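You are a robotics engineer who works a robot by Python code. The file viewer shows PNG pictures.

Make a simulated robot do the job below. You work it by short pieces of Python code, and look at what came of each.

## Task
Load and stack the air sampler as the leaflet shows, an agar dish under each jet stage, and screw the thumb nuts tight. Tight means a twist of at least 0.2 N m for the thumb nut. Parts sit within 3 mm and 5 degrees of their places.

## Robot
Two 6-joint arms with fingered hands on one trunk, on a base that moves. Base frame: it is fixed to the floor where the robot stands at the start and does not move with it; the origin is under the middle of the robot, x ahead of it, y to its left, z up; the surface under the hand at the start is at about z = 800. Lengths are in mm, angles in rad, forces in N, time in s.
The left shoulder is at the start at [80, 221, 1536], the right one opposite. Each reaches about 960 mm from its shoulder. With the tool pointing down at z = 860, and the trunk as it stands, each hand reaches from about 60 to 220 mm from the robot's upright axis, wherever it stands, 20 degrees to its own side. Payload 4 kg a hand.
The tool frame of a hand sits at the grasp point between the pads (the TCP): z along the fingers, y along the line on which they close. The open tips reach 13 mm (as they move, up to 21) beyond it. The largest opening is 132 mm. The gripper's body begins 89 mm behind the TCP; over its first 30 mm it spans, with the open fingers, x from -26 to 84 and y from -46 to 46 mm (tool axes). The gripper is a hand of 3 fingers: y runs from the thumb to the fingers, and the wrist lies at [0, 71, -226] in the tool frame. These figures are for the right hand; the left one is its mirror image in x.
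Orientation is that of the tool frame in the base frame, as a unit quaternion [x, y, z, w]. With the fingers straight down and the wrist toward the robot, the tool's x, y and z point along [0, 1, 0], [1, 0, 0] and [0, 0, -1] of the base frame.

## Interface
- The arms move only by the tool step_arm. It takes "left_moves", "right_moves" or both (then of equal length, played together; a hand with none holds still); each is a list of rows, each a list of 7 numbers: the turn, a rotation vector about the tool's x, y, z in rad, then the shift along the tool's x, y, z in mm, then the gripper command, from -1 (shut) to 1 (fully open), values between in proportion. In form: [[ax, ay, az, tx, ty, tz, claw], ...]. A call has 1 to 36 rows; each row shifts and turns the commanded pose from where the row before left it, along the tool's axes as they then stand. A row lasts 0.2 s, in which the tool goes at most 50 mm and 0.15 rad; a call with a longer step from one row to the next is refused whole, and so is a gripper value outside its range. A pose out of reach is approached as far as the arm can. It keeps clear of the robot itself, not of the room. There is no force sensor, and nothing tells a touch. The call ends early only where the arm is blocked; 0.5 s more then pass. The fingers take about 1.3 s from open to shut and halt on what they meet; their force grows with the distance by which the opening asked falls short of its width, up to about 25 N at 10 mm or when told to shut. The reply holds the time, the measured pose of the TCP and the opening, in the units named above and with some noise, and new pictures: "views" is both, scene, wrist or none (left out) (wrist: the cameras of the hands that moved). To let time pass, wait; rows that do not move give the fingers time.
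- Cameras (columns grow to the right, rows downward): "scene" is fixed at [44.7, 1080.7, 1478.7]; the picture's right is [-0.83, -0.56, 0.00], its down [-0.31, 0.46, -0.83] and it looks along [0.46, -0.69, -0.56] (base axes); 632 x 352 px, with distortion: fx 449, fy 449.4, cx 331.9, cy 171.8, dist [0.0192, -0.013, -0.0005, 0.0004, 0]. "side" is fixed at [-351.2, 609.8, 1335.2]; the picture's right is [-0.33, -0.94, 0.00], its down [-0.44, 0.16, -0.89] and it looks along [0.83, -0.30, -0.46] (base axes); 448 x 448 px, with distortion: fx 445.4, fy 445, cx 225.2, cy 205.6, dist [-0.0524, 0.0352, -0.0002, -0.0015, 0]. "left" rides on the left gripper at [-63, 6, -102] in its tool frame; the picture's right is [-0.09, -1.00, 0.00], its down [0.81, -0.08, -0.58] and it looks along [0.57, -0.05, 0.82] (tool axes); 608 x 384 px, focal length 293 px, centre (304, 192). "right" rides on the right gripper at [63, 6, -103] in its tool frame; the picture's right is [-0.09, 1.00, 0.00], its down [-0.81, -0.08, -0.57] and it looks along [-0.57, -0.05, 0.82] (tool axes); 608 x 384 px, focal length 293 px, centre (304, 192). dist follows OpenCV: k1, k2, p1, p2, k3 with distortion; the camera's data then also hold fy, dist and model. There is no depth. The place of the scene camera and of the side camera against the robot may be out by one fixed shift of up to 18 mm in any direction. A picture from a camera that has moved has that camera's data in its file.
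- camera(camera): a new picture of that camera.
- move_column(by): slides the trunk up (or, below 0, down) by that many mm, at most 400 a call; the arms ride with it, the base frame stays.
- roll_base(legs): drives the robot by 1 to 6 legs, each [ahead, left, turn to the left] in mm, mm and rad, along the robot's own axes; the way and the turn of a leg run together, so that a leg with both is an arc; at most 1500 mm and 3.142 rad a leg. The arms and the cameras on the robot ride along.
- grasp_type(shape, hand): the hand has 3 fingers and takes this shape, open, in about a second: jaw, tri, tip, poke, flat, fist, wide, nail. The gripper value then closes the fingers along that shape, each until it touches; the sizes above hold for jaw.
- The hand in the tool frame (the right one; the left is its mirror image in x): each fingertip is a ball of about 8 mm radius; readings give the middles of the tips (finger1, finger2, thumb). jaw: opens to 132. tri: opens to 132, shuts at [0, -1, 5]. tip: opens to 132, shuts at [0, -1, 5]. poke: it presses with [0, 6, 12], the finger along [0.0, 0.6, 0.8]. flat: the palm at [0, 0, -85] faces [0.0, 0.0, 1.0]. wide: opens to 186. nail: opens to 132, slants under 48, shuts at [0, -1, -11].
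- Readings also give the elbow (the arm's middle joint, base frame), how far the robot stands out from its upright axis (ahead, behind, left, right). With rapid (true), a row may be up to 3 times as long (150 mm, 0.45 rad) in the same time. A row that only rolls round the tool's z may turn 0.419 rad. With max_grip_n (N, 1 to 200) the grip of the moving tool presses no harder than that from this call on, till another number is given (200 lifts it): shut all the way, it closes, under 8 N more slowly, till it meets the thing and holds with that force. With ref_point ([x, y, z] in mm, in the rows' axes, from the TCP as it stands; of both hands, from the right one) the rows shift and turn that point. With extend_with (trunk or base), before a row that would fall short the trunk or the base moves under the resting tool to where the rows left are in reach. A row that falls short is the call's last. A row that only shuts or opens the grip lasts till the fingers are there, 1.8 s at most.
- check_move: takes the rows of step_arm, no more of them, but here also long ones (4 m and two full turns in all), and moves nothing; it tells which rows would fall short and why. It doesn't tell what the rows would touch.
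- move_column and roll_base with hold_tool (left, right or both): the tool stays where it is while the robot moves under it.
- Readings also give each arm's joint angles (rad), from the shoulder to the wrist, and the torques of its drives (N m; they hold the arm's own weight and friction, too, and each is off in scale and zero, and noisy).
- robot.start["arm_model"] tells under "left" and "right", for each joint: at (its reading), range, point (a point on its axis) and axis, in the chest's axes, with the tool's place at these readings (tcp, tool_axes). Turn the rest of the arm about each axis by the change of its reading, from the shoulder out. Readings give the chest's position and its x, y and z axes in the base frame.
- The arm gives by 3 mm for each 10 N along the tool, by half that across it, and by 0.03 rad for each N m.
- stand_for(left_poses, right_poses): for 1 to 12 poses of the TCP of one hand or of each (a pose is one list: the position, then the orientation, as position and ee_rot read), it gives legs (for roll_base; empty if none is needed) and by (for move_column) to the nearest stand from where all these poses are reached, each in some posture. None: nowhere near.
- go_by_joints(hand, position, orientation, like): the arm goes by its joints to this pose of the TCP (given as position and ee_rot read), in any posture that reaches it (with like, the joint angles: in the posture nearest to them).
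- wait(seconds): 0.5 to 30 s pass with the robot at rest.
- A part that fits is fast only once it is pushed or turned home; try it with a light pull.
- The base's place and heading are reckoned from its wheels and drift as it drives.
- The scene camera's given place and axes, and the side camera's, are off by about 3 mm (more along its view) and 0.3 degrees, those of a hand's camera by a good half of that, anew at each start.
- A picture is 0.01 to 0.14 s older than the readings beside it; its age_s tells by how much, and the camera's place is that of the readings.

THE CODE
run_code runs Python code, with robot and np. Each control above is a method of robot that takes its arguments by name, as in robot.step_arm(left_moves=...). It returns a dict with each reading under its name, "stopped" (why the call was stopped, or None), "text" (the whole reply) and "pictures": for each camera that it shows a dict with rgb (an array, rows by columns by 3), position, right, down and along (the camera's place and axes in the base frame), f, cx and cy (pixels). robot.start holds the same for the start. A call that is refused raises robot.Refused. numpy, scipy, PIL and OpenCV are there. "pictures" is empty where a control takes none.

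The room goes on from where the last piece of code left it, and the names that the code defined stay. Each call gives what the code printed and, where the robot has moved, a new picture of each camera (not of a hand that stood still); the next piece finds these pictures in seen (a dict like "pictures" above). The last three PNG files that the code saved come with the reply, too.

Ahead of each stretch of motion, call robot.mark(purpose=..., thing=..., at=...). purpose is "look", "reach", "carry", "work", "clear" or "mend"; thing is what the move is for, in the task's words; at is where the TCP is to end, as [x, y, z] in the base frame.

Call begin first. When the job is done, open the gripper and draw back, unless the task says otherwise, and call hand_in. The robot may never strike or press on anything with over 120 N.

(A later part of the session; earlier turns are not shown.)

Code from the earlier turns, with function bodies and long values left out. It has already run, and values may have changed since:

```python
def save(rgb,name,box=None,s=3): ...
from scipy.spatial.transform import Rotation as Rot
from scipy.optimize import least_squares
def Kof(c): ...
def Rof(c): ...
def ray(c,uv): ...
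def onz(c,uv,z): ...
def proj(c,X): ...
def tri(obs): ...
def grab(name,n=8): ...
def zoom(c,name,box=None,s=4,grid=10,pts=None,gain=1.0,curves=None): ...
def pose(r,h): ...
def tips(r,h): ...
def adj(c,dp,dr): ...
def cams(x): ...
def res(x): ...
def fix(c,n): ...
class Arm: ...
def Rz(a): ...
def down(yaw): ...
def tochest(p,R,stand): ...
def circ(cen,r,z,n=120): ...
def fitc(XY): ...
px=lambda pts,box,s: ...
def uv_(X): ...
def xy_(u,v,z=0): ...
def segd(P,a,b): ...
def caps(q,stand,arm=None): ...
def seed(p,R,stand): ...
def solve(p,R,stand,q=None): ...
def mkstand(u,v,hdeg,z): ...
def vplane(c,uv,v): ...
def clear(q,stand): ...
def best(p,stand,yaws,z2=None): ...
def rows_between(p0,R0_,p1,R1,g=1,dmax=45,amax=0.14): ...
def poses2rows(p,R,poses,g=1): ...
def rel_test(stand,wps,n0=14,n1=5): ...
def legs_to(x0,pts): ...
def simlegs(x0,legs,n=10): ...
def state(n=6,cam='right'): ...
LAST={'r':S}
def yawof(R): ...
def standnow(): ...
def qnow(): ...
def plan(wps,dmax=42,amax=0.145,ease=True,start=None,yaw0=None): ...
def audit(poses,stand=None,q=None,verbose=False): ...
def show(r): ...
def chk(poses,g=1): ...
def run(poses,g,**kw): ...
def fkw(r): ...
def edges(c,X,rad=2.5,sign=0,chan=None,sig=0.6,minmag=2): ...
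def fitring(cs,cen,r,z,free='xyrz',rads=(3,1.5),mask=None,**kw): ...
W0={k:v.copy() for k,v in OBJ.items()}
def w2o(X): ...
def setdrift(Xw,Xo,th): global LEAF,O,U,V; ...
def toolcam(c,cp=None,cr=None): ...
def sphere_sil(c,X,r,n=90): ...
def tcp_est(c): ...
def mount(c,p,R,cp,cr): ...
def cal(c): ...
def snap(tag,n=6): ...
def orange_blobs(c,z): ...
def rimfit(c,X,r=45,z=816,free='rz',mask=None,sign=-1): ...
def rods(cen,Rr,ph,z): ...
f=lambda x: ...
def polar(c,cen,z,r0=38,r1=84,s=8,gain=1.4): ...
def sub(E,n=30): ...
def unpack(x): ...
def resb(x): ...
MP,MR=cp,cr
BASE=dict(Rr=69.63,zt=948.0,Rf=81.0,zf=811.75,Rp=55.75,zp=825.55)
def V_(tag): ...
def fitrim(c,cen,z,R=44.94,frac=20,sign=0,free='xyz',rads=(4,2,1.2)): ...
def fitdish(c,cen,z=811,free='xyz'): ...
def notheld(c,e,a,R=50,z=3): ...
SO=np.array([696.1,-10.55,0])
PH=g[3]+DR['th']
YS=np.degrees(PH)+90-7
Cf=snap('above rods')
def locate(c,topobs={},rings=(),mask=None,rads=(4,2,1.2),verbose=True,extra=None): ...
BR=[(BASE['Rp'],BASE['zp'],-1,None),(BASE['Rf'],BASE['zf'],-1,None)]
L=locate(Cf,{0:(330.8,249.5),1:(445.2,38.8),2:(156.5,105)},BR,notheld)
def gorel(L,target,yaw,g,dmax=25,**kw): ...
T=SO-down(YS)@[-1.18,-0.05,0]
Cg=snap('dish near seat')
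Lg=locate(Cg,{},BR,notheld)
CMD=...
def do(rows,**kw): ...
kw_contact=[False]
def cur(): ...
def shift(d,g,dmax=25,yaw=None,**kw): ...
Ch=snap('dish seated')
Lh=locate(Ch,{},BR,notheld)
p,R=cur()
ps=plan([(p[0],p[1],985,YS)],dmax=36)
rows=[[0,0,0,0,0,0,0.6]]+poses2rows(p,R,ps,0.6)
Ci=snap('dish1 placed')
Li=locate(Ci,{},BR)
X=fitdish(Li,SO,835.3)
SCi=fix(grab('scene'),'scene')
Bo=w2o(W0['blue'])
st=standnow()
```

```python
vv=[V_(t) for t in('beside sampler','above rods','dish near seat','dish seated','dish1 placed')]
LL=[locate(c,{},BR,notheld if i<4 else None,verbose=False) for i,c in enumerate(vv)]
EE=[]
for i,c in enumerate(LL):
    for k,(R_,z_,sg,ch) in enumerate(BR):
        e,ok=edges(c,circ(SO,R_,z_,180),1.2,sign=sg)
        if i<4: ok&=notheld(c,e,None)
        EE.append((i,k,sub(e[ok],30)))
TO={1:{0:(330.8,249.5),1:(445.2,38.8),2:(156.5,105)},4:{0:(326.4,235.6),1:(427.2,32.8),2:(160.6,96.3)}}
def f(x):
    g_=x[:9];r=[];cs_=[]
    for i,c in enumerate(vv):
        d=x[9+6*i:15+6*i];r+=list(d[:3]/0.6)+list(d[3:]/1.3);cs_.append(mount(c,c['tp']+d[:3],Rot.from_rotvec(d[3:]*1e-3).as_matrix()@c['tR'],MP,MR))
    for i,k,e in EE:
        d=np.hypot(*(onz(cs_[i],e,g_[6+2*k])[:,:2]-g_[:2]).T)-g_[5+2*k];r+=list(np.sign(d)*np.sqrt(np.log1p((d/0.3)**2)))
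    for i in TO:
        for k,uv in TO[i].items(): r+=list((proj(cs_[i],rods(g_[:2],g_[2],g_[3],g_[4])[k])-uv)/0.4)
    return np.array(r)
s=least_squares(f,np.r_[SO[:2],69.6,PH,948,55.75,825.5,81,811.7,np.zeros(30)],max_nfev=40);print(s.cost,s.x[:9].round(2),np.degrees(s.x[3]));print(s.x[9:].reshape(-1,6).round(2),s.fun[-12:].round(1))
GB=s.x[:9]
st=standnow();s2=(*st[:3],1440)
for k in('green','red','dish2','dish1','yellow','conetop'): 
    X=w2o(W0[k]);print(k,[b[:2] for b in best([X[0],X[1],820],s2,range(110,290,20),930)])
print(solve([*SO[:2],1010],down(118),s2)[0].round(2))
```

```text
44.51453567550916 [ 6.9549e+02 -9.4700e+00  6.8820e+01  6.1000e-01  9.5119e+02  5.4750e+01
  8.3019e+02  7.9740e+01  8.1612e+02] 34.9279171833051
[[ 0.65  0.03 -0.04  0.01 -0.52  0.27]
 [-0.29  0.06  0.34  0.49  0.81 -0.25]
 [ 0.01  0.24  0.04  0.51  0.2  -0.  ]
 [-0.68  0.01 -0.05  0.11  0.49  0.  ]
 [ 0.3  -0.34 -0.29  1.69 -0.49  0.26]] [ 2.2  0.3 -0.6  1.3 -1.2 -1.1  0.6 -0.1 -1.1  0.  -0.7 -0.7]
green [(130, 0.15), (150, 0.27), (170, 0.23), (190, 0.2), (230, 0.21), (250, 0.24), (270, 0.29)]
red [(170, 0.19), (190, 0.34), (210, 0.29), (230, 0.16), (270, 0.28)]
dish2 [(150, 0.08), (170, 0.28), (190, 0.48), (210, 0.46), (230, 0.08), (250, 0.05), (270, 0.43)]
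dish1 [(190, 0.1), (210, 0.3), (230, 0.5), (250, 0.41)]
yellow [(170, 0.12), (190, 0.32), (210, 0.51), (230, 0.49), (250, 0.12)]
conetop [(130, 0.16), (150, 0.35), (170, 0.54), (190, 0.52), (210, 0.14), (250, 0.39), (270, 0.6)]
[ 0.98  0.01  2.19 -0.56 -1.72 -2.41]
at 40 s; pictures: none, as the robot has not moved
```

```python
SO=np.array([GB[0],GB[1],0]);PH=GB[3];BASE=dict(Rr=GB[2],zt=GB[4],Rp=GB[5],zp=GB[6],Rf=GB[7],zf=GB[8]);BR=[(BASE['Rp'],BASE['zp'],-1,None),(BASE['Rf'],BASE['zf'],-1,None)]
YS=118.0
Bo=w2o(W0['blue']);p=cur()[0];mid=xy_(500,225,1003)
ps=plan([(*mid,160),(Bo[0],Bo[1],1000,203)],dmax=46);audit(ps);chk(ps)
robot.mark(purpose='reach',thing='blue jet stage',at=[float(Bo[0]),float(Bo[1]),822.0])
r=run(ps,1)
Cj=snap('high over blue')
def col(by,**kw):
    r=robot.move_column(by=by,**kw);LAST['r']=r;show(r)
    if not kw: CMD['p']=CMD['p']+[0,0,by]
    pm,Rm=pose(r,'right');print(' meas-cmd',(pm-CMD['p']).round(1));return r
```

```text
n 17 margin 0.47 leaflet 76 wall 129 ikerr 0.000 q_end [-0.4   0.61  0.92 -0.57 -1.1  -2.14]
every row is in reach
t 44.4 stop None p [ 576.5  683.6 1001.9] yaw -157.32 z [-4.4e-03  6.0e-04 -1.0e+00] w 131.5 tips [[12.3, 73.7, 4.8], [-11.7, 73.9, 4.8], [-0.1, -75.5, 4.1]] 
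 q [-0.393, 0.599, 0.0, 0.958, -0.56, -1.115, -2.157] tq [0.23, 21.17, 0.89, 7.6, -0.41, 0.33, 0.06] chest [105.3, 190.2, 1560.0]
 meas-cmd [0.9 1.8 1.9] [ 0.0005  0.0044 -0.0055]
tcp est [ 575.6  683.2 1002.5] z [-0.0042  0.0012 -1.    ] yaw -157.33
at 44 s; pictures: scene, right, side
```

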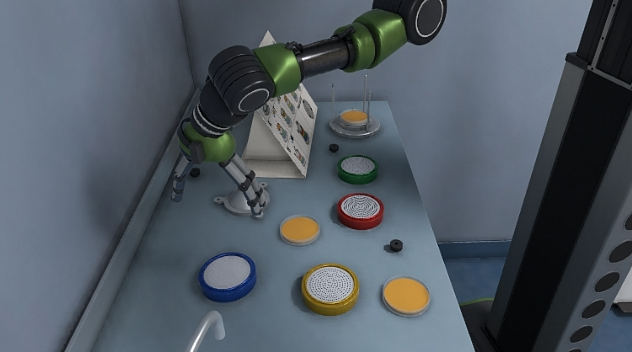

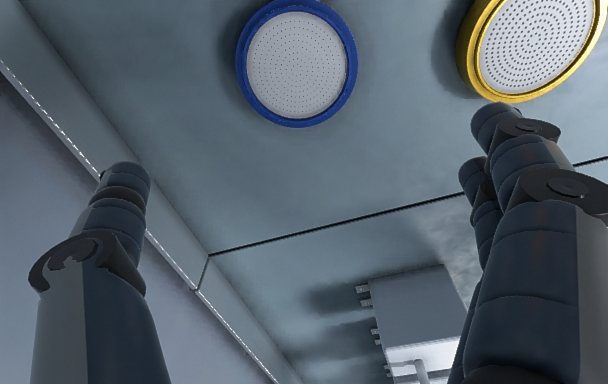

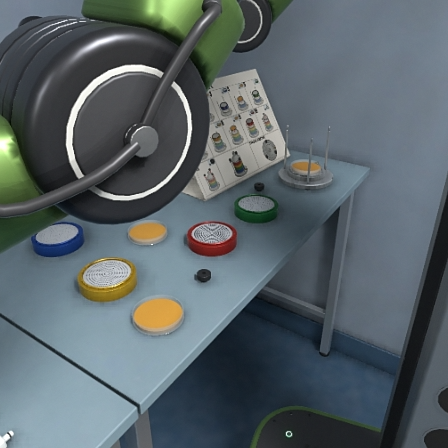

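```python
r=col(-125)
Ck=snap('hover blue')
WHITE=(1,1,0)
x,e,E=fitring([Cj],onz(Cj,(297,65),826),45,826,'xyr',sign=-1,chan=WHITE,rads=(6,3,1.5),minmag=10);print(x,e)
x2,e,E=fitring([Ck],x,x[2],826,'xyr',sign=-1,chan=WHITE,rads=(10,4,1.5),minmag=10);print(x2,e)
zoom(Ck,'a.png',(170,0,440,240),5,20,gain=1.6,pts=E[0][::4])
```

```text
t 46.5 stop None p [576.4 683.4 878.2] yaw -157.32 z [-0.0033  0.0022 -1.    ] w 131.5 tips [[12.3, 73.7, 4.8], [-11.7, 73.9, 4.8], [-0.1, -75.5, 4.1]] 
 q [-0.393, 0.595, 0.0, 0.963, -0.56, -1.117, -2.157] tq [-0.65, 21.5, 0.29, 6.33, -0.38, 0.47, 0.05] chest [104.7, 188.3, 1435.7]
 meas-cmd [0.6 1.1 2.7]
tcp est [575.6 682.6 878. ] z [-0.0033  0.0024 -1.    ] yaw -157.32
[580.89 685.19  45.11 826.  ] 0.09
[580.53 684.79  45.04 826.  ] 0.06
at 46 s; pictures: scene, right, left, side, a.png
```

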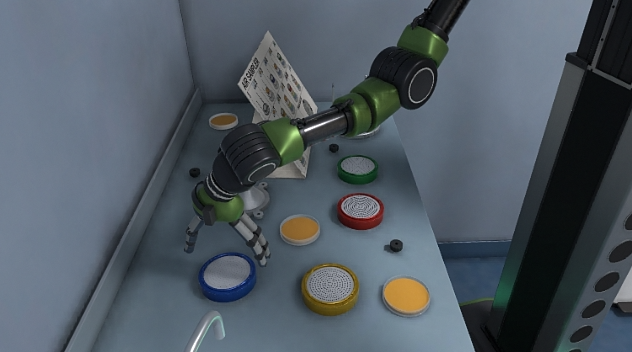

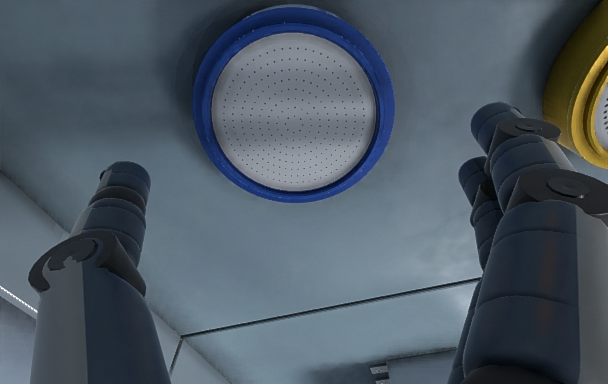

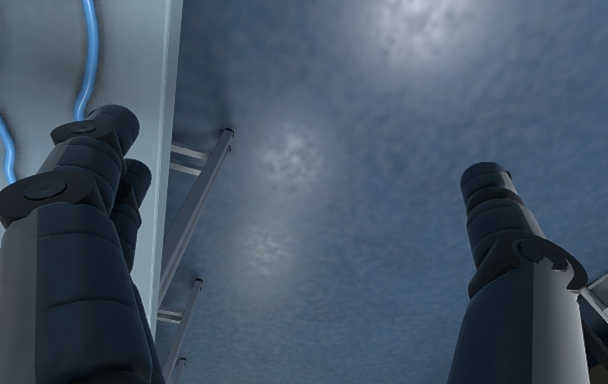

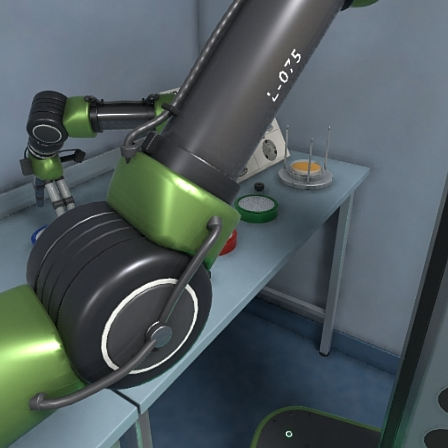

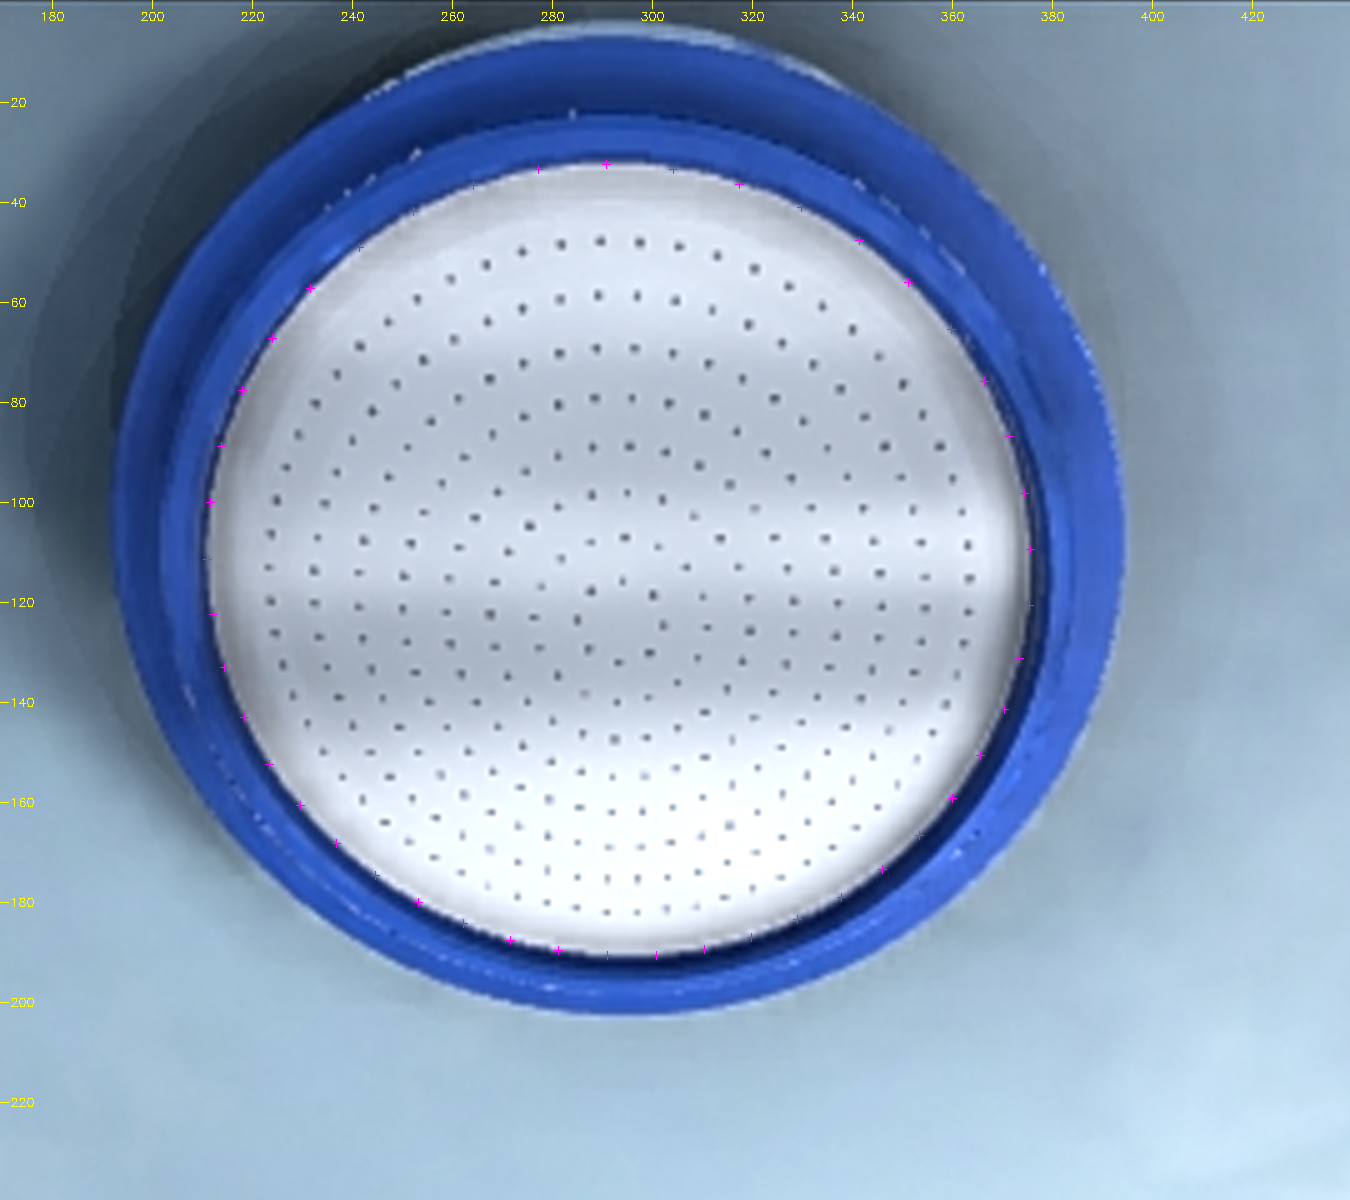

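```python
BLUE=(-1,0,1)
for c in (Cj,Ck): print(fitring([c],x2,55,825,'xyr',sign=-1,chan=BLUE,rads=(4,2,1.2),minmag=6,mask=lambda c,e,a:e[:,1]>np.percentile(e[:,1],25))[:2],fitring([c],x2,55,825,'rz',sign=-1,chan=BLUE,rads=(4,2,1.2),minmag=6,mask=lambda c,e,a:e[:,1]>np.percentile(e[:,1],25))[:2])
def fitplate(c,cen,z,chan=WHITE,free='xyz',rads=(10,4,1.5),mask=None):
    x,e,E=fitring([c],cen,45.03,z,free,sign=-1,chan=chan,rads=rads,minmag=10,mask=mask)
    X=x[[0,1,3]];print('plate',X,'res',e,'n',len(E[0]),'in tool',(c['tR'].T@(X-c['tp'])).round(2));return X
X=fitplate(Ck,x2,826)
d=X-Ck['tp'];r=shift([d[0],d[1],d[2]+20],1)
Cl=snap('over blue');X=fitplate(Cl,X,826)
```

```text
(array([580.99, 685.09,  55.23, 825.  ]), 0.06) (array([580.53, 684.79,  54.61, 826.74]), 0.21)
(array([580.48, 684.85,  55.29, 825.  ]), 0.05) (array([580.53, 684.79,  55.22, 825.16]), 0.04)
plate [580.53 684.77 826.05] res 0.06 n 180 in tool [ 0.09 -5.51 51.93]
t 47.5 stop None p [582.2 684.  843.9] yaw -157.32 z [-4.4e-03  6.0e-04 -1.0e+00] w 131.5 tips [[12.3, 73.7, 4.8], [-11.7, 73.9, 4.8], [-0.1, -75.5, 4.1]] 
 q [-0.387, 0.639, 0.0, 0.791, -0.597, -1.007, -2.084] tq [-0.22, 21.26, 1.15, 6.77, -0.41, 0.35, -0.02] chest [104.7, 188.7, 1435.7]
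 meas-cmd [ 1.4 -0.4  0.4] [ 0.0005  0.0044 -0.0041]
tcp est [581.  684.1 844.2] z [-3.8e-03  4.0e-04 -1.0e+00] yaw -157.31
plate [581.45 684.35 825.22] res 0.05 n 180 in tool [-1.000e-02 -5.300e-01  1.895e+01]
at 47 s; pictures: scene, right, side
```

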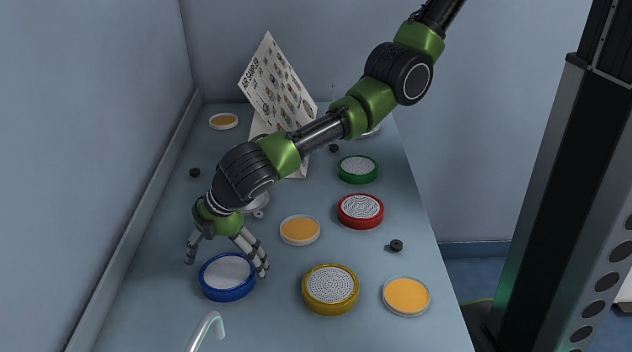

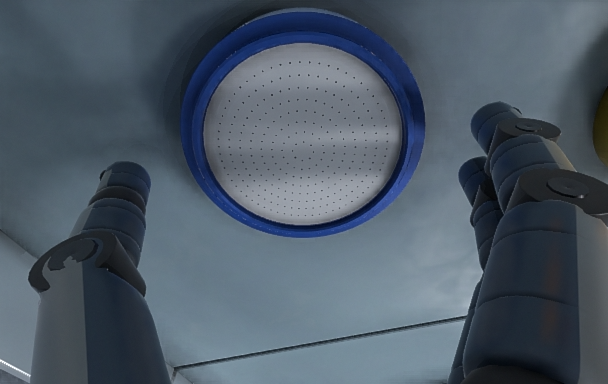

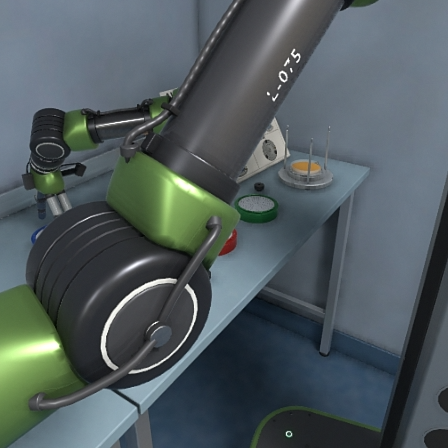

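```python
r=do([[0,0,0,0,-0.3,14,1],[0,0,0,0,-0.2,10.5,1],[0,0,0,0,0,0,1]][:2])
Cm=snap('at blue');X=fitplate(Cm,X,825.5);d=Cm['tR'].T@(X-Cm['tp'])
if np.hypot(d[0],d[1])<3 and abs(d[2]+5.5)<3:
    r=do([[0,0,0,0,0,0,-1]],max_grip_n=20)
    Cn=snap('blue gripped');X=fitplate(Cn,X,825.5)
```

```text
t 49.2 stop None p [583.3 684.9 822.1] yaw -157.32 z [-0.0033  0.0022 -1.    ] w 131.5 tips [[12.3, 73.7, 4.8], [-11.7, 73.9, 4.8], [-0.1, -75.5, 4.1]] 
 q [-0.384, 0.675, 0.0, 0.656, -0.635, -0.923, -2.018] tq [-0.18, 22.68, 1.82, 6.69, -0.31, 0.25, 0.15] chest [104.7, 188.4, 1435.8]
 meas-cmd [1.7 0.4 3. ] [ 0.0021  0.0022 -0.0031]
tcp est [582.3 683.6 821.3] z [-0.0036  0.001  -1.    ] yaw -157.31
plate [580.91 684.54 825.65] res 0.04 n 180 in tool [-1.45  0.92 -4.38]
t 50.8 stop None p [582.9 684.7 821.7] yaw -157.32 z [-0.0033  0.0022 -1.    ] w 104.8 tips [[12.2, 58.6, 5.9], [-12.3, 59.9, 6.5], [0.0, -60.0, 4.7]] 
 q [-0.384, 0.679, 0.0, 0.649, -0.637, -0.92, -2.014] tq [-0.4, 22.49, 1.09, 6.43, -0.12, 0.15, 0.09] chest [104.8, 188.5, 1435.7]
 meas-cmd [0.9 0.1 1.8] [ 0.0016  0.0017 -0.0023]
tcp est [582.2 684.5 822. ] z [-0.0038  0.0022 -1.    ] yaw -157.30
plate [581.9  685.31 826.77] res 0.04 n 180 in tool [-0.89 -0.06 -4.73]
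at 51 s; pictures: scene, right, side
```

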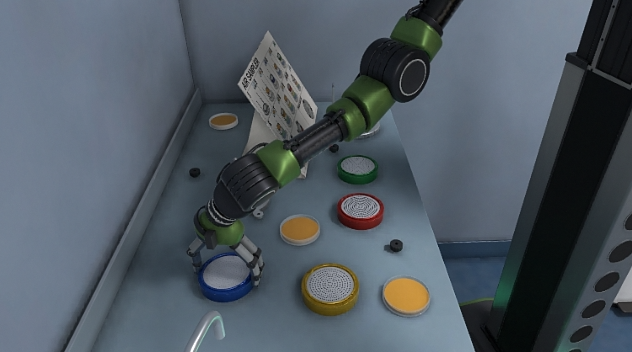

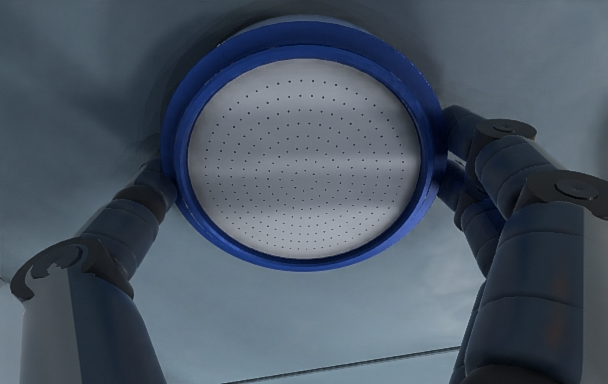

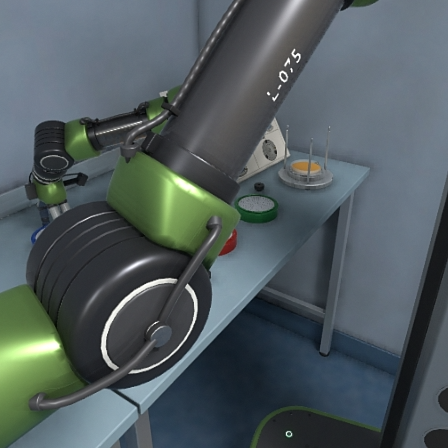

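```python
def carry_plan(T,zend,via,zc=1000,yawmid=None):
    p,R=cur();y0=yawof(R)%360
    pre=np.array(via[-1][:3]);a=T[:2]+(pre[:2]-T[:2])/np.linalg.norm(pre[:2]-T[:2])*35
    return plan([(p[0],p[1],p[2]+28,y0)]+via+[(*a,zc,YS+1),(T[0],T[1],zend,YS)],dmax=44,yaw0=y0)
T=SO-down(YS)@[-0.9,-0.05,0]
ps=carry_plan(T,980,[(*xy_(720,370,920),192),(*xy_(480,225,1000),156)]);audit(ps,verbose=True);chk(ps,-1)
```

```text
[816. 452. 842.] -157 [-0.39  0.67  0.72 -0.62 -0.98 -2.06] 0.0 272 122
[801. 437. 877.] -159 [-0.38  0.56  1.02 -0.57 -1.15 -2.16] 0.0 254 137
[771. 412. 896.] -162 [-0.37  0.44  1.26 -0.56 -1.28 -2.19] 0.0 226 164
[740. 385. 911.] -166 [-0.35  0.34  1.46 -0.56 -1.38 -2.21] 0.0 201 192
[707. 361. 926.] -170 [-0.33  0.25  1.63 -0.57 -1.47 -2.21] 0.0 182 218
[674. 338. 943.] -174 [-0.29  0.18  1.77 -0.59 -1.56 -2.22] 0.0 159 244
[640. 316. 959.] -179 [-0.25  0.12  1.9  -0.61 -1.64 -2.22] 0.0 117 269
[605. 295. 973.] 176 [-0.21  0.06  2.02 -0.63 -1.71 -2.22] 0.0 82 295
[569. 274. 986.] 170 [-0.14  0.01  2.12 -0.65 -1.77 -2.22] 0.0 63 321
[531. 253. 995.] 164 [-0.07 -0.04  2.21 -0.66 -1.81 -2.23] 0.0 73 348
[ 493.  232. 1000.] 158 [ 0.03 -0.09  2.28 -0.67 -1.83 -2.23] 0.0 95 375
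[ 455.  213. 1000.] 152 [ 0.14 -0.14  2.32 -0.67 -1.83 -2.24] 0.0 114 388
[ 414.  197. 1000.] 145 [ 0.27 -0.16  2.35 -0.67 -1.82 -2.24] 0.0 131 344
[ 372.  184. 1000.] 138 [ 0.41 -0.16  2.35 -0.66 -1.81 -2.25] 0.0 147 300
[ 330.  172. 1000.] 131 [ 0.55 -0.14  2.33 -0.65 -1.8  -2.27] 0.0 160 257
[ 288.  162. 1000.] 125 [ 0.69 -0.1   2.29 -0.64 -1.79 -2.29] 0.0 172 215
[ 246.  150. 1000.] 120 [ 0.82 -0.06  2.25 -0.61 -1.76 -2.33] 0.0 174 173
[206. 138. 993.] 118 [ 0.94 -0.02  2.19 -0.58 -1.7  -2.37] 0.0 176 133
[189. 133. 980.] 118 [ 0.98 -0.02  2.14 -0.55 -1.65 -2.37] 0.0 172 117
n 19 margin 0.18 leaflet 64 wall 117 ikerr 0.000 q_end [ 0.98 -0.02  2.14 -0.55 -1.65 -2.37]
every row is in reach
at 51 s; pictures: scene, side
```

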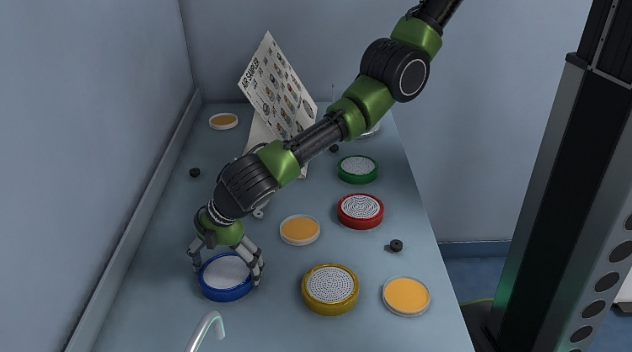

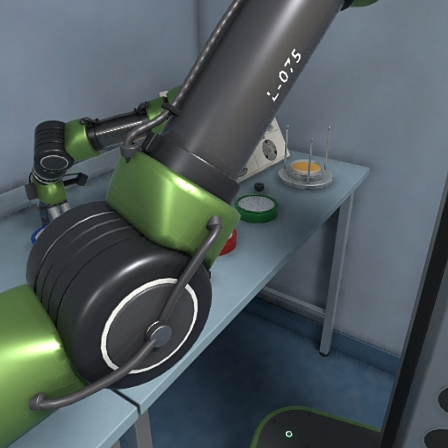

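```python
robot.mark(purpose='carry',thing='blue jet stage',at=[float(T[0]),float(T[1]),851.0])
r=run(ps,-1)
Co=snap('blue above rods');X=fitplate(Co,Co['tp'],Co['tp'][2]+4.7)
def ov(L,name='a.png',box=(100,0,520,300),s=3.3,gain=1.4,extra=[]):
    zoom(L,name,box,s,20,gain=gain,curves=[proj(L,circ(SO,BASE['Rp'],BASE['zp'])),proj(L,circ(SO,BASE['Rf'],BASE['zf']))]+[proj(L,circ(SO,a,b)) for a,b in extra],pts=proj(L,np.r_[rods(SO,BASE['Rr'],PH,BASE['zt']),rods(SO,BASE['Rr'],PH,BASE['zf'])]))
ov(Co)
```

```text
t 56.0 stop None p [695.1 -10.3 979.5] yaw 118.13 z [ 0.0048  0.0053 -1.    ] w 103.7 tips [[12.2, 58.6, 5.9], [-12.3, 59.9, 6.5], [-0.6, -60.2, 5.8]] 
 q [0.995, -0.026, 0.0, 2.142, -0.539, -1.639, -2.375] tq [0.14, 9.0, 1.19, 6.94, -0.31, 0.58, 0.05] chest [105.5, 187.4, 1435.1]
 meas-cmd [ 0.4 -0.5 -0.5] [ 0.0053 -0.0049  0.0022]
tcp est [695.3  -9.8 979.6] z [ 0.0052  0.0048 -1.    ] yaw 118.03
plate [696.54  -9.07 984.18] res 0.07 n 180 in tool [-1.44  0.07 -4.52]
at 56 s; pictures: scene, right, side, a.png
```

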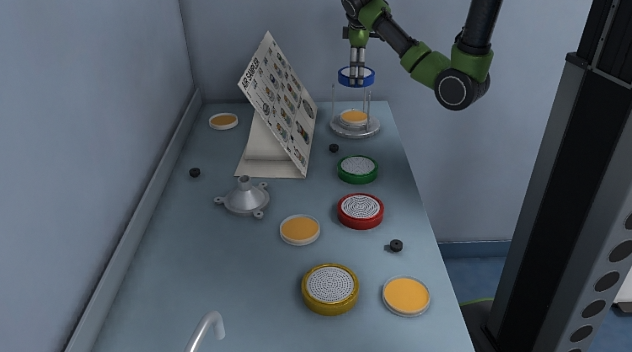

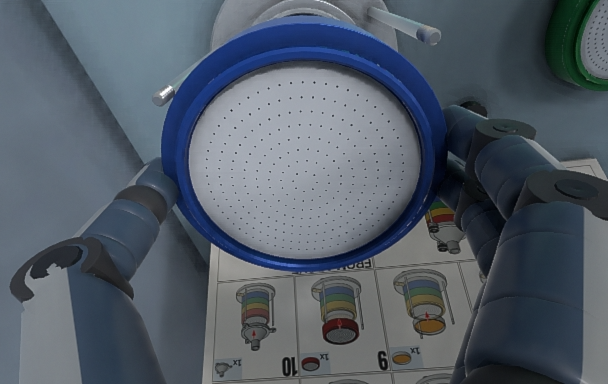

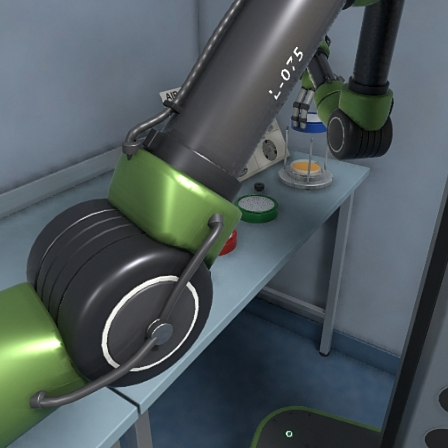

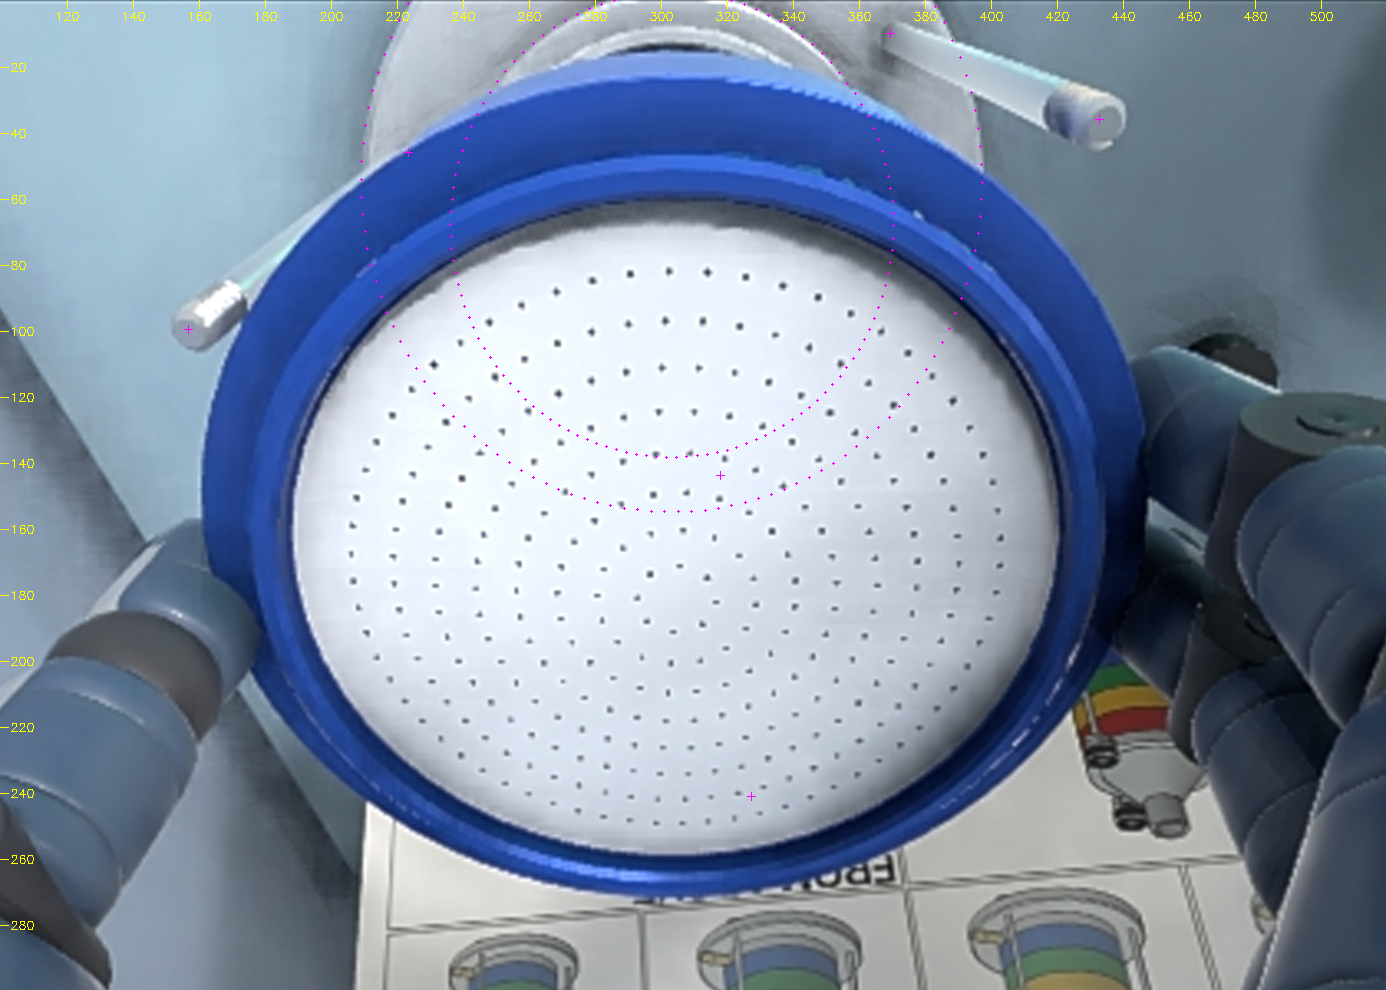

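```python
def notstage(c,e,a): return notheld(c,e,a,R=57,z=-4)&notheld(c,e,a,R=57,z=21)&~((e[:,1]>150)&(e[:,0]<185))
Lo=locate(Co,{1:(434.3,36.2),2:(156.5,99.5)},BR[1:],notstage)
Xs=fitplate(Lo,Lo['tp'],Lo['tp'][2]+4.7)
kw_contact[0]=False
r=shift([SO[0]-Xs[0],SO[1]-Xs[1],863-Lo['tp'][2]],-1,dmax=28,yaw=YS)
Cp=snap('blue near seat');Lp=locate(Cp,{},BR,notstage);Xs=fitplate(Lp,Lp['tp'],Lp['tp'][2]+4.7);print(Xs-SO)
ov(Lp)
```

```text
pose corr [ 0.09 -0.24 -0.59 -0.22  0.84  2.12] n [16] med [0.07] tops [-0.5  0.2  0.4  0.1] tcp-S [-8.0000e-02 -5.6000e-01  9.7906e+02] z [ 0.0043  0.0046 -1.    ]
plate [696.64  -9.3  983.56] res 0.07 n 180 in tool [-1.46  0.07 -4.49]
t 57.7 stop None p [694.7 -10.7 863.1] yaw 118.02 z [ 0.0039  0.001  -1.    ] w 103.7 tips [[12.2, 58.6, 5.9], [-12.3, 59.9, 6.5], [-0.6, -60.2, 5.8]] 
 q [0.995, -0.106, 0.0, 1.873, -0.555, -1.342, -2.196] tq [-0.89, 8.51, 0.93, 7.74, -0.55, 0.39, 0.06] chest [105.4, 187.4, 1435.2]
 meas-cmd [ 1.1 -0.6 -0.7] [ 0.001  -0.0039  0.0003]
tcp est [694.8 -11.  862.7] z [ 0.0042  0.0017 -1.    ] yaw 117.97
pose corr [-0.27  0.28  0.05  0.01  0.01  0.  ] n [0, 30] med [0.03] tops [] tcp-S [ -0.93  -1.23 862.74] z [ 0.0042  0.0018 -1.    ]
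plate [695.84  -9.97 867.2 ] res 0.08 n 180 in tool [-1.5   0.04 -4.45]
[ 3.54661998e-01 -5.03154947e-01  8.67200000e+02]
at 58 s; pictures: scene, right, side, a.png
```

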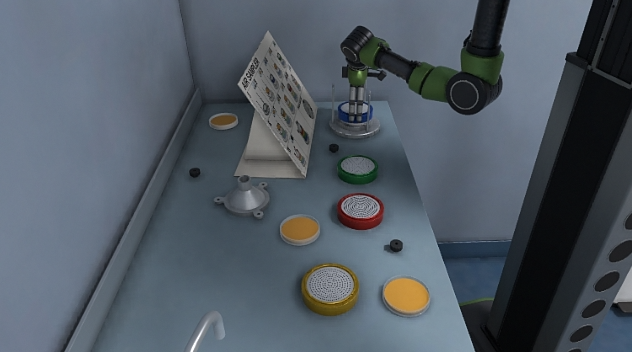

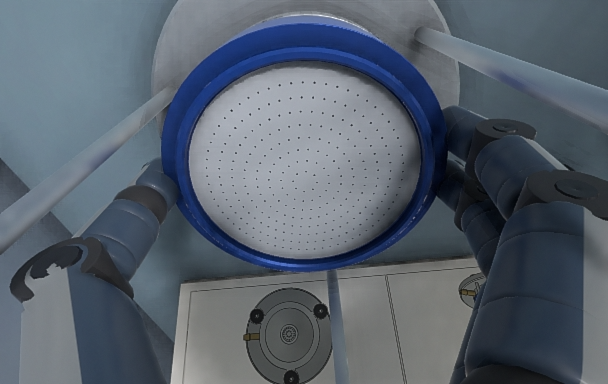

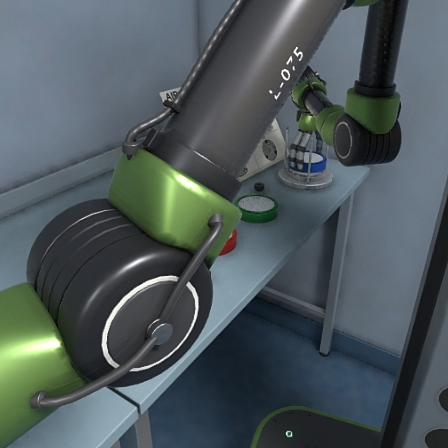

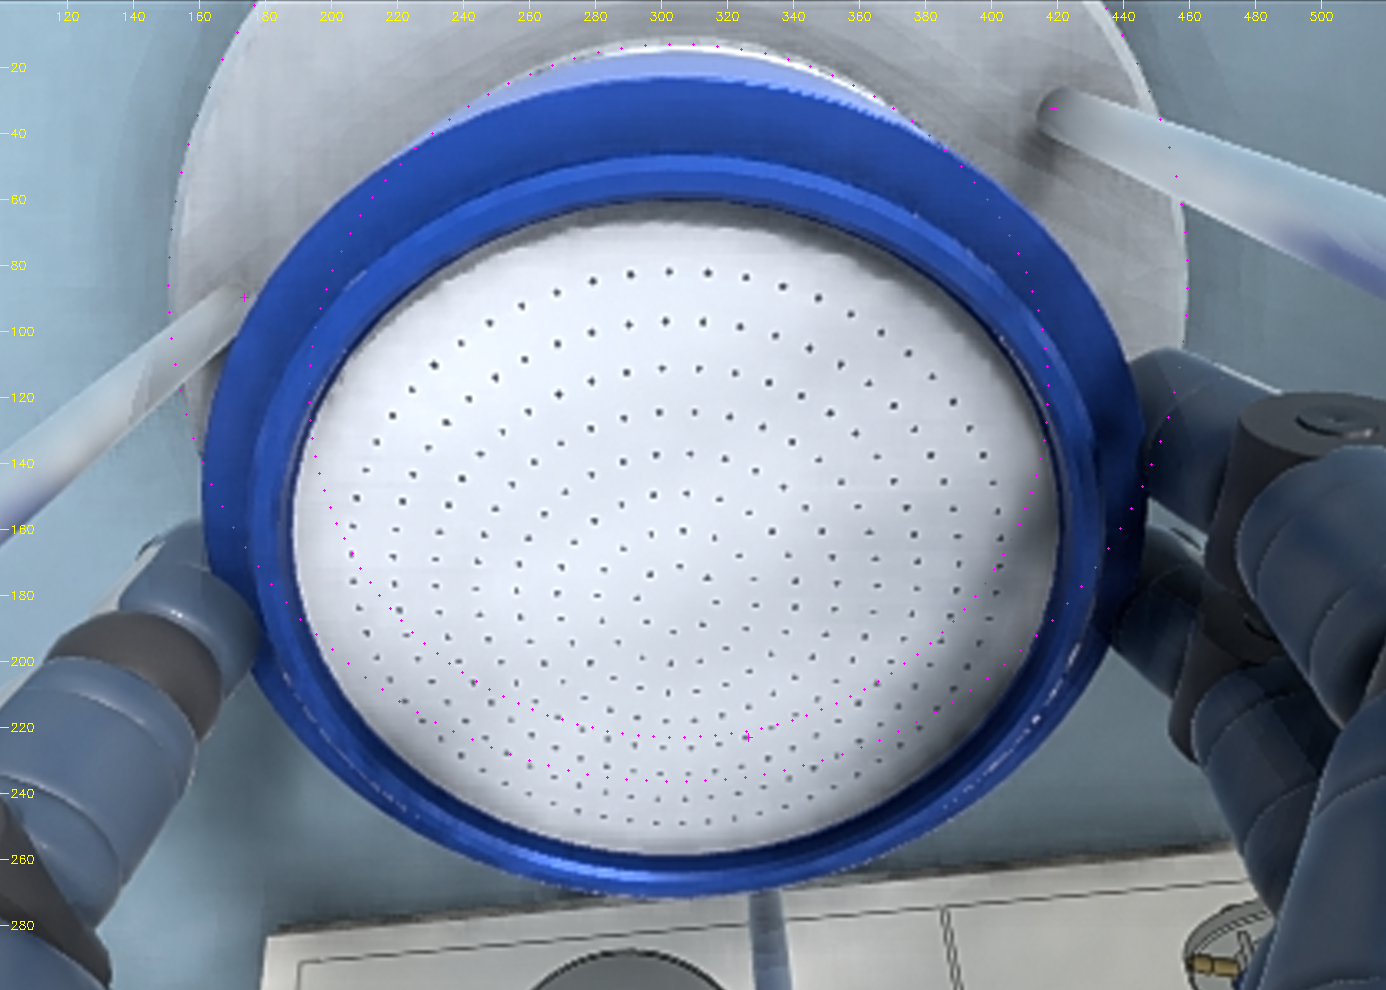

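```python
kw_contact[0]=True
r=shift([-0.35,0.5,-15.5],-1,dmax=8,yaw=YS)
Cq=snap('blue seated');Lq=locate(Cq,{},BR[1:],notstage);Xs=fitplate(Lq,Lq['tp'],Lq['tp'][2]+4.7);print(Xs-SO)
ov(Lq)
SDq=fix(grab('side'),'side');zoom(SDq,'b.png',(265,115,345,200),12,gain=1.3)
```

```text
t 58.6 stop None p [694.3  -9.7 848.8] yaw 118.13 z [ 0.0053  0.0034 -1.    ] w 103.4 tips [[12.2, 58.6, 5.9], [-11.6, 59.3, 4.3], [-0.6, -60.2, 5.8]] 
 q [0.993, -0.11, 0.0, 1.836, -0.559, -1.309, -2.173] tq [-0.27, 7.63, 1.2, 6.37, 0.07, 0.31, 0.06] chest [105.0, 187.3, 1435.3]
 meas-cmd [0.8 0.1 0.7] [ 0.0034 -0.0053  0.0022]
tcp est [694.1  -9.7 848.6] z [ 0.0037  0.0035 -1.    ] yaw 118.13
pose corr [-0.26 -0.73  0.43  0.01  0.02 -0.  ] n [33] med [0.04] tops [] tcp-S [ -1.6   -0.98 849.06] z [ 0.0037  0.0035 -1.    ]
plate [695.07  -9.69 853.93] res 0.04 n 180 in tool [-1.42  0.11 -4.86]
[-4.15338002e-01 -2.23154947e-01  8.53930000e+02]
at 59 s; pictures: scene, right, side, a.png, b.png
```

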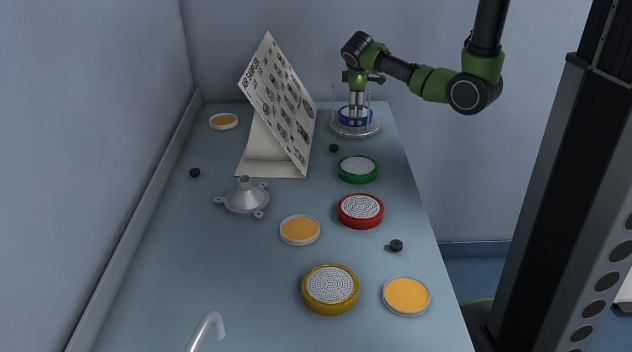

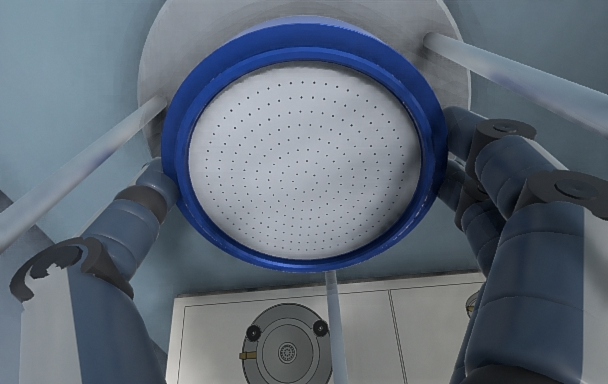

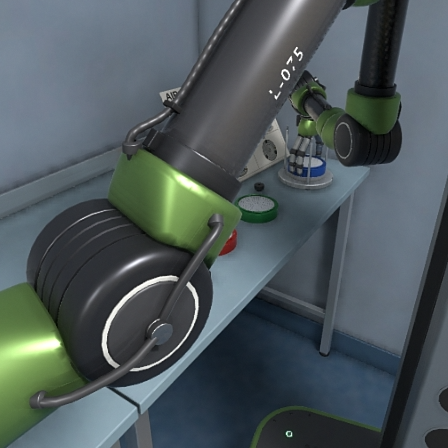

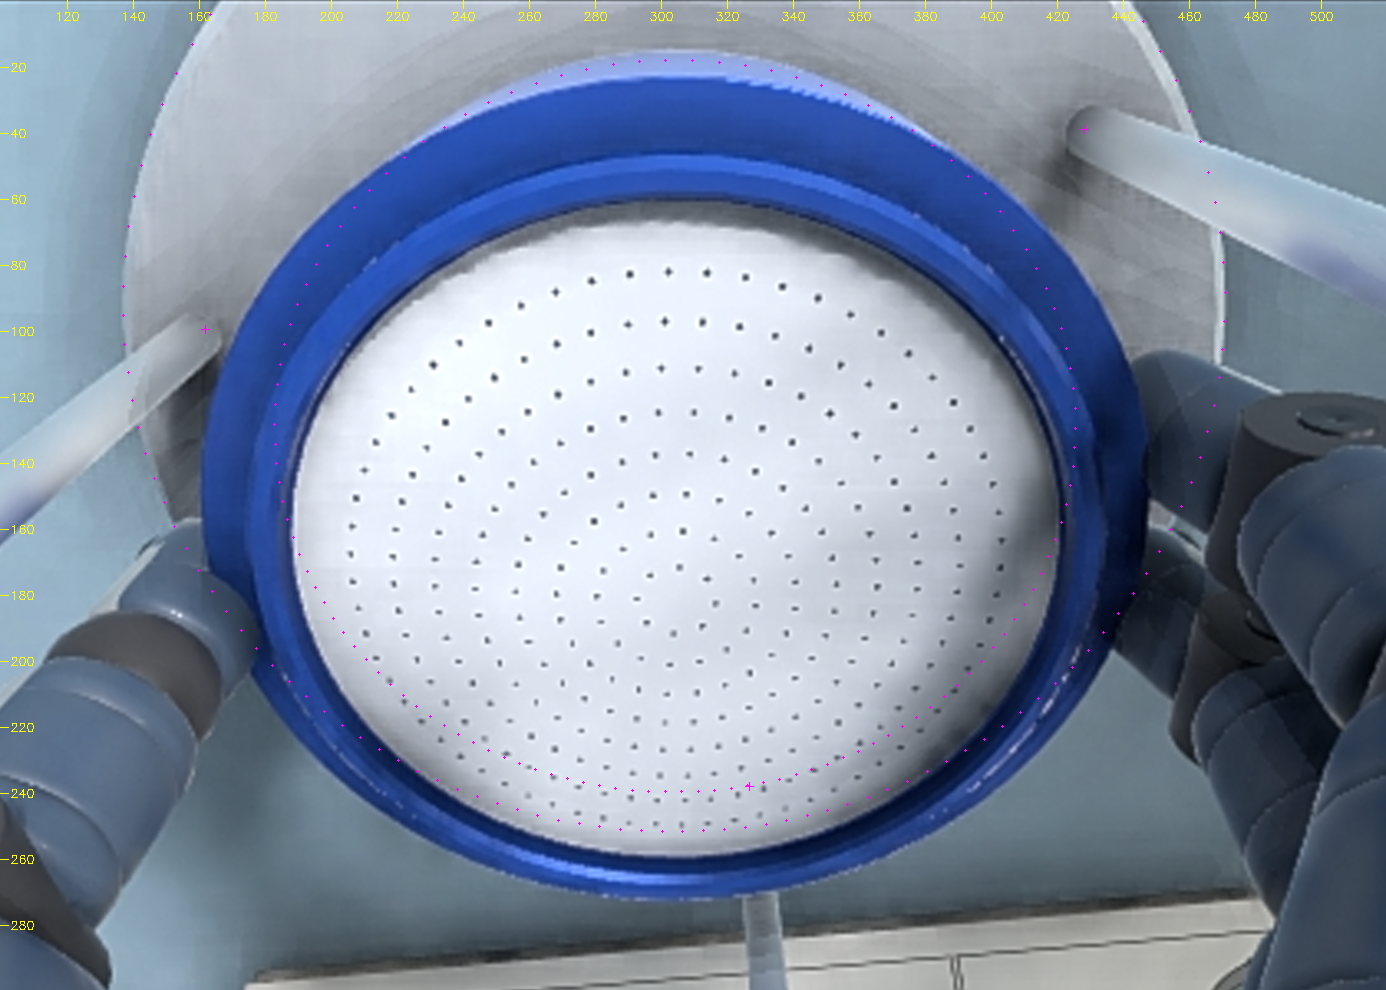

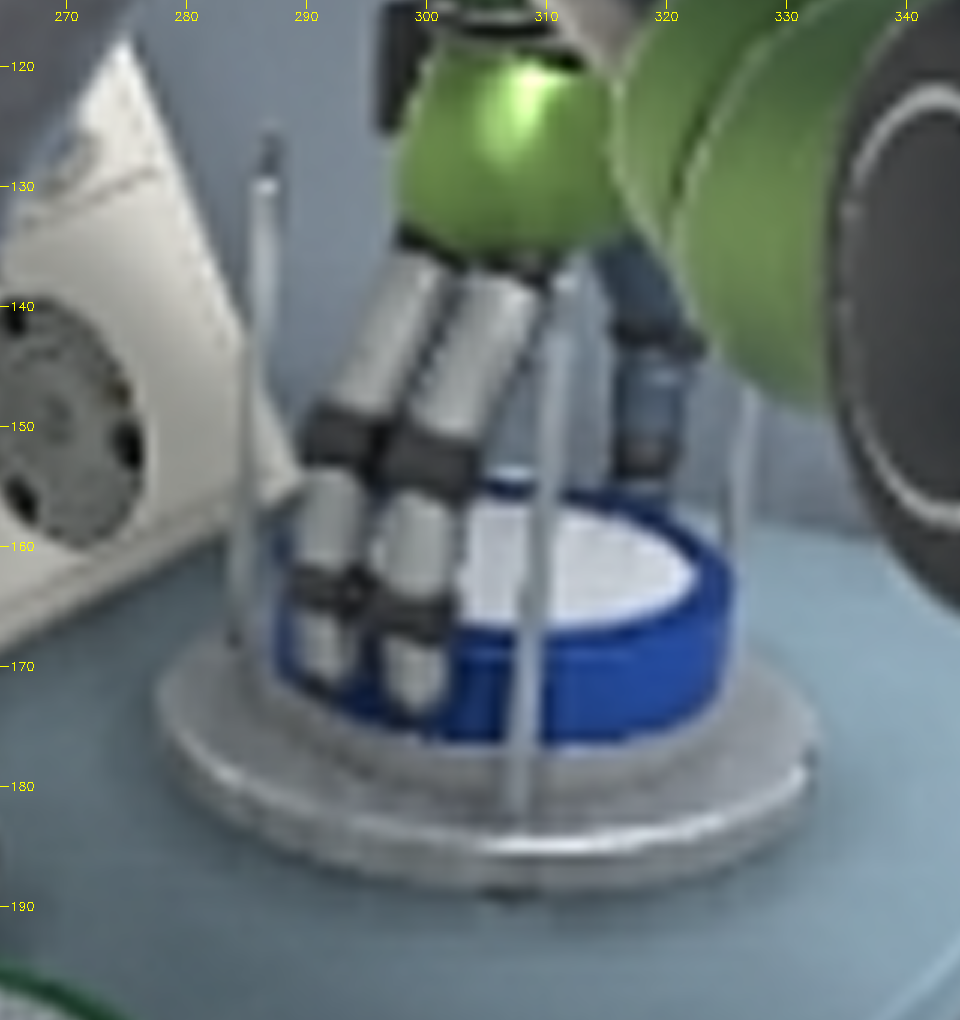

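```python
def release(thing,g,ztop=985):
    p,R=cur()
    robot.mark(purpose='clear',thing=thing,at=[float(p[0]),float(p[1]),float(ztop)])
    ps=plan([(p[0],p[1],ztop,yawof(R))],dmax=36,yaw0=yawof(R));kw_contact[0]=False
    return do([[0,0,0,0,0,0,g]]+poses2rows(p,R,ps,g))
r=release('blue jet stage',0.88)
Cr=snap('blue placed');Lr=locate(Cr,{},BR[1:]);X=fitplate(Lr,SO,854);print(X-SO)
def tiltfit(c,X,R_,sign,chan,minmag=10):
    x,e,E=fitring([c],X,R_,X[2],'xyz',sign=sign,chan=chan,rads=(2,1.2),minmag=minmag);r_=ray(c,E[0]);o=c['position']
    def f(y):
        n=np.array([y[3],y[4],1]);t=((y[:3]-o)@n)/(r_@n);P=o+r_*t[:,None];return np.linalg.norm(P-y[:3],axis=1)-R_
    s=least_squares(f,[x[0],x[1],x[3],0,0],loss='cauchy',f_scale=.2);print('tilt deg',np.degrees(s.x[3:]).round(2),'cen',s.x[:3].round(1))
tiltfit(Lr,X,45.03,-1,WHITE);tiltfit(Cj,np.array([580.9,685.2,826]),45.03,-1,WHITE)
ov(Lr,box=(120,0,480,270),s=3.8)
def findworld():
    c=fix(grab('scene'),'scene');return c
SCr=findworld();print([(b[0],b[1],b[3]) for b in orange_blobs(SCr,810)])
```

```text
t 61.2 stop None p [694.  -10.9 982.7] yaw 118.13 z [ 0.0058  0.0015 -1.    ] w 125.4 tips [[12.0, 70.5, 4.7], [-12.7, 69.9, 5.2], [0.2, -70.6, 3.9]] 
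 q [0.993, -0.023, 0.0, 2.15, -0.541, -1.649, -2.381] tq [-0.01, 9.88, 1.51, 6.92, -0.18, 0.27, 0.11] chest [105.4, 187.4, 1435.1]
 meas-cmd [ 0.5 -1.1 -2.3] [ 0.0015 -0.0058  0.0022]
tcp est [694.5 -10.8 982.4] z [ 0.0047  0.0028 -1.    ] yaw 118.07
pose corr [-0.16  1.16  0.24  0.27  0.15  0.  ] n [112] med [0.14] tops [] tcp-S [-1.2000e+00 -1.8000e-01  9.8263e+02] z [ 0.0045  0.0031 -1.    ]
plate [695.19  -9.11 853.5 ] res 0.08 n 180 in tool [-3.4000e-01 -3.0000e-02  1.2913e+02]
[-2.95338002e-01  3.56845053e-01  8.53500000e+02]
tilt deg [0.53 0.09] cen [695.2  -9.1 853.8]
tilt deg [ 0.02 -0.48] cen [580.9 685.1 826.2]
[(1063.5, 214.2, 166), (461.5, 362.6, 561), (539.3, 494.6, 686), (385.9, 598.5, 1037), (257.3, 531.2, 1236)]
at 61 s; pictures: scene, right, side, a.png
```

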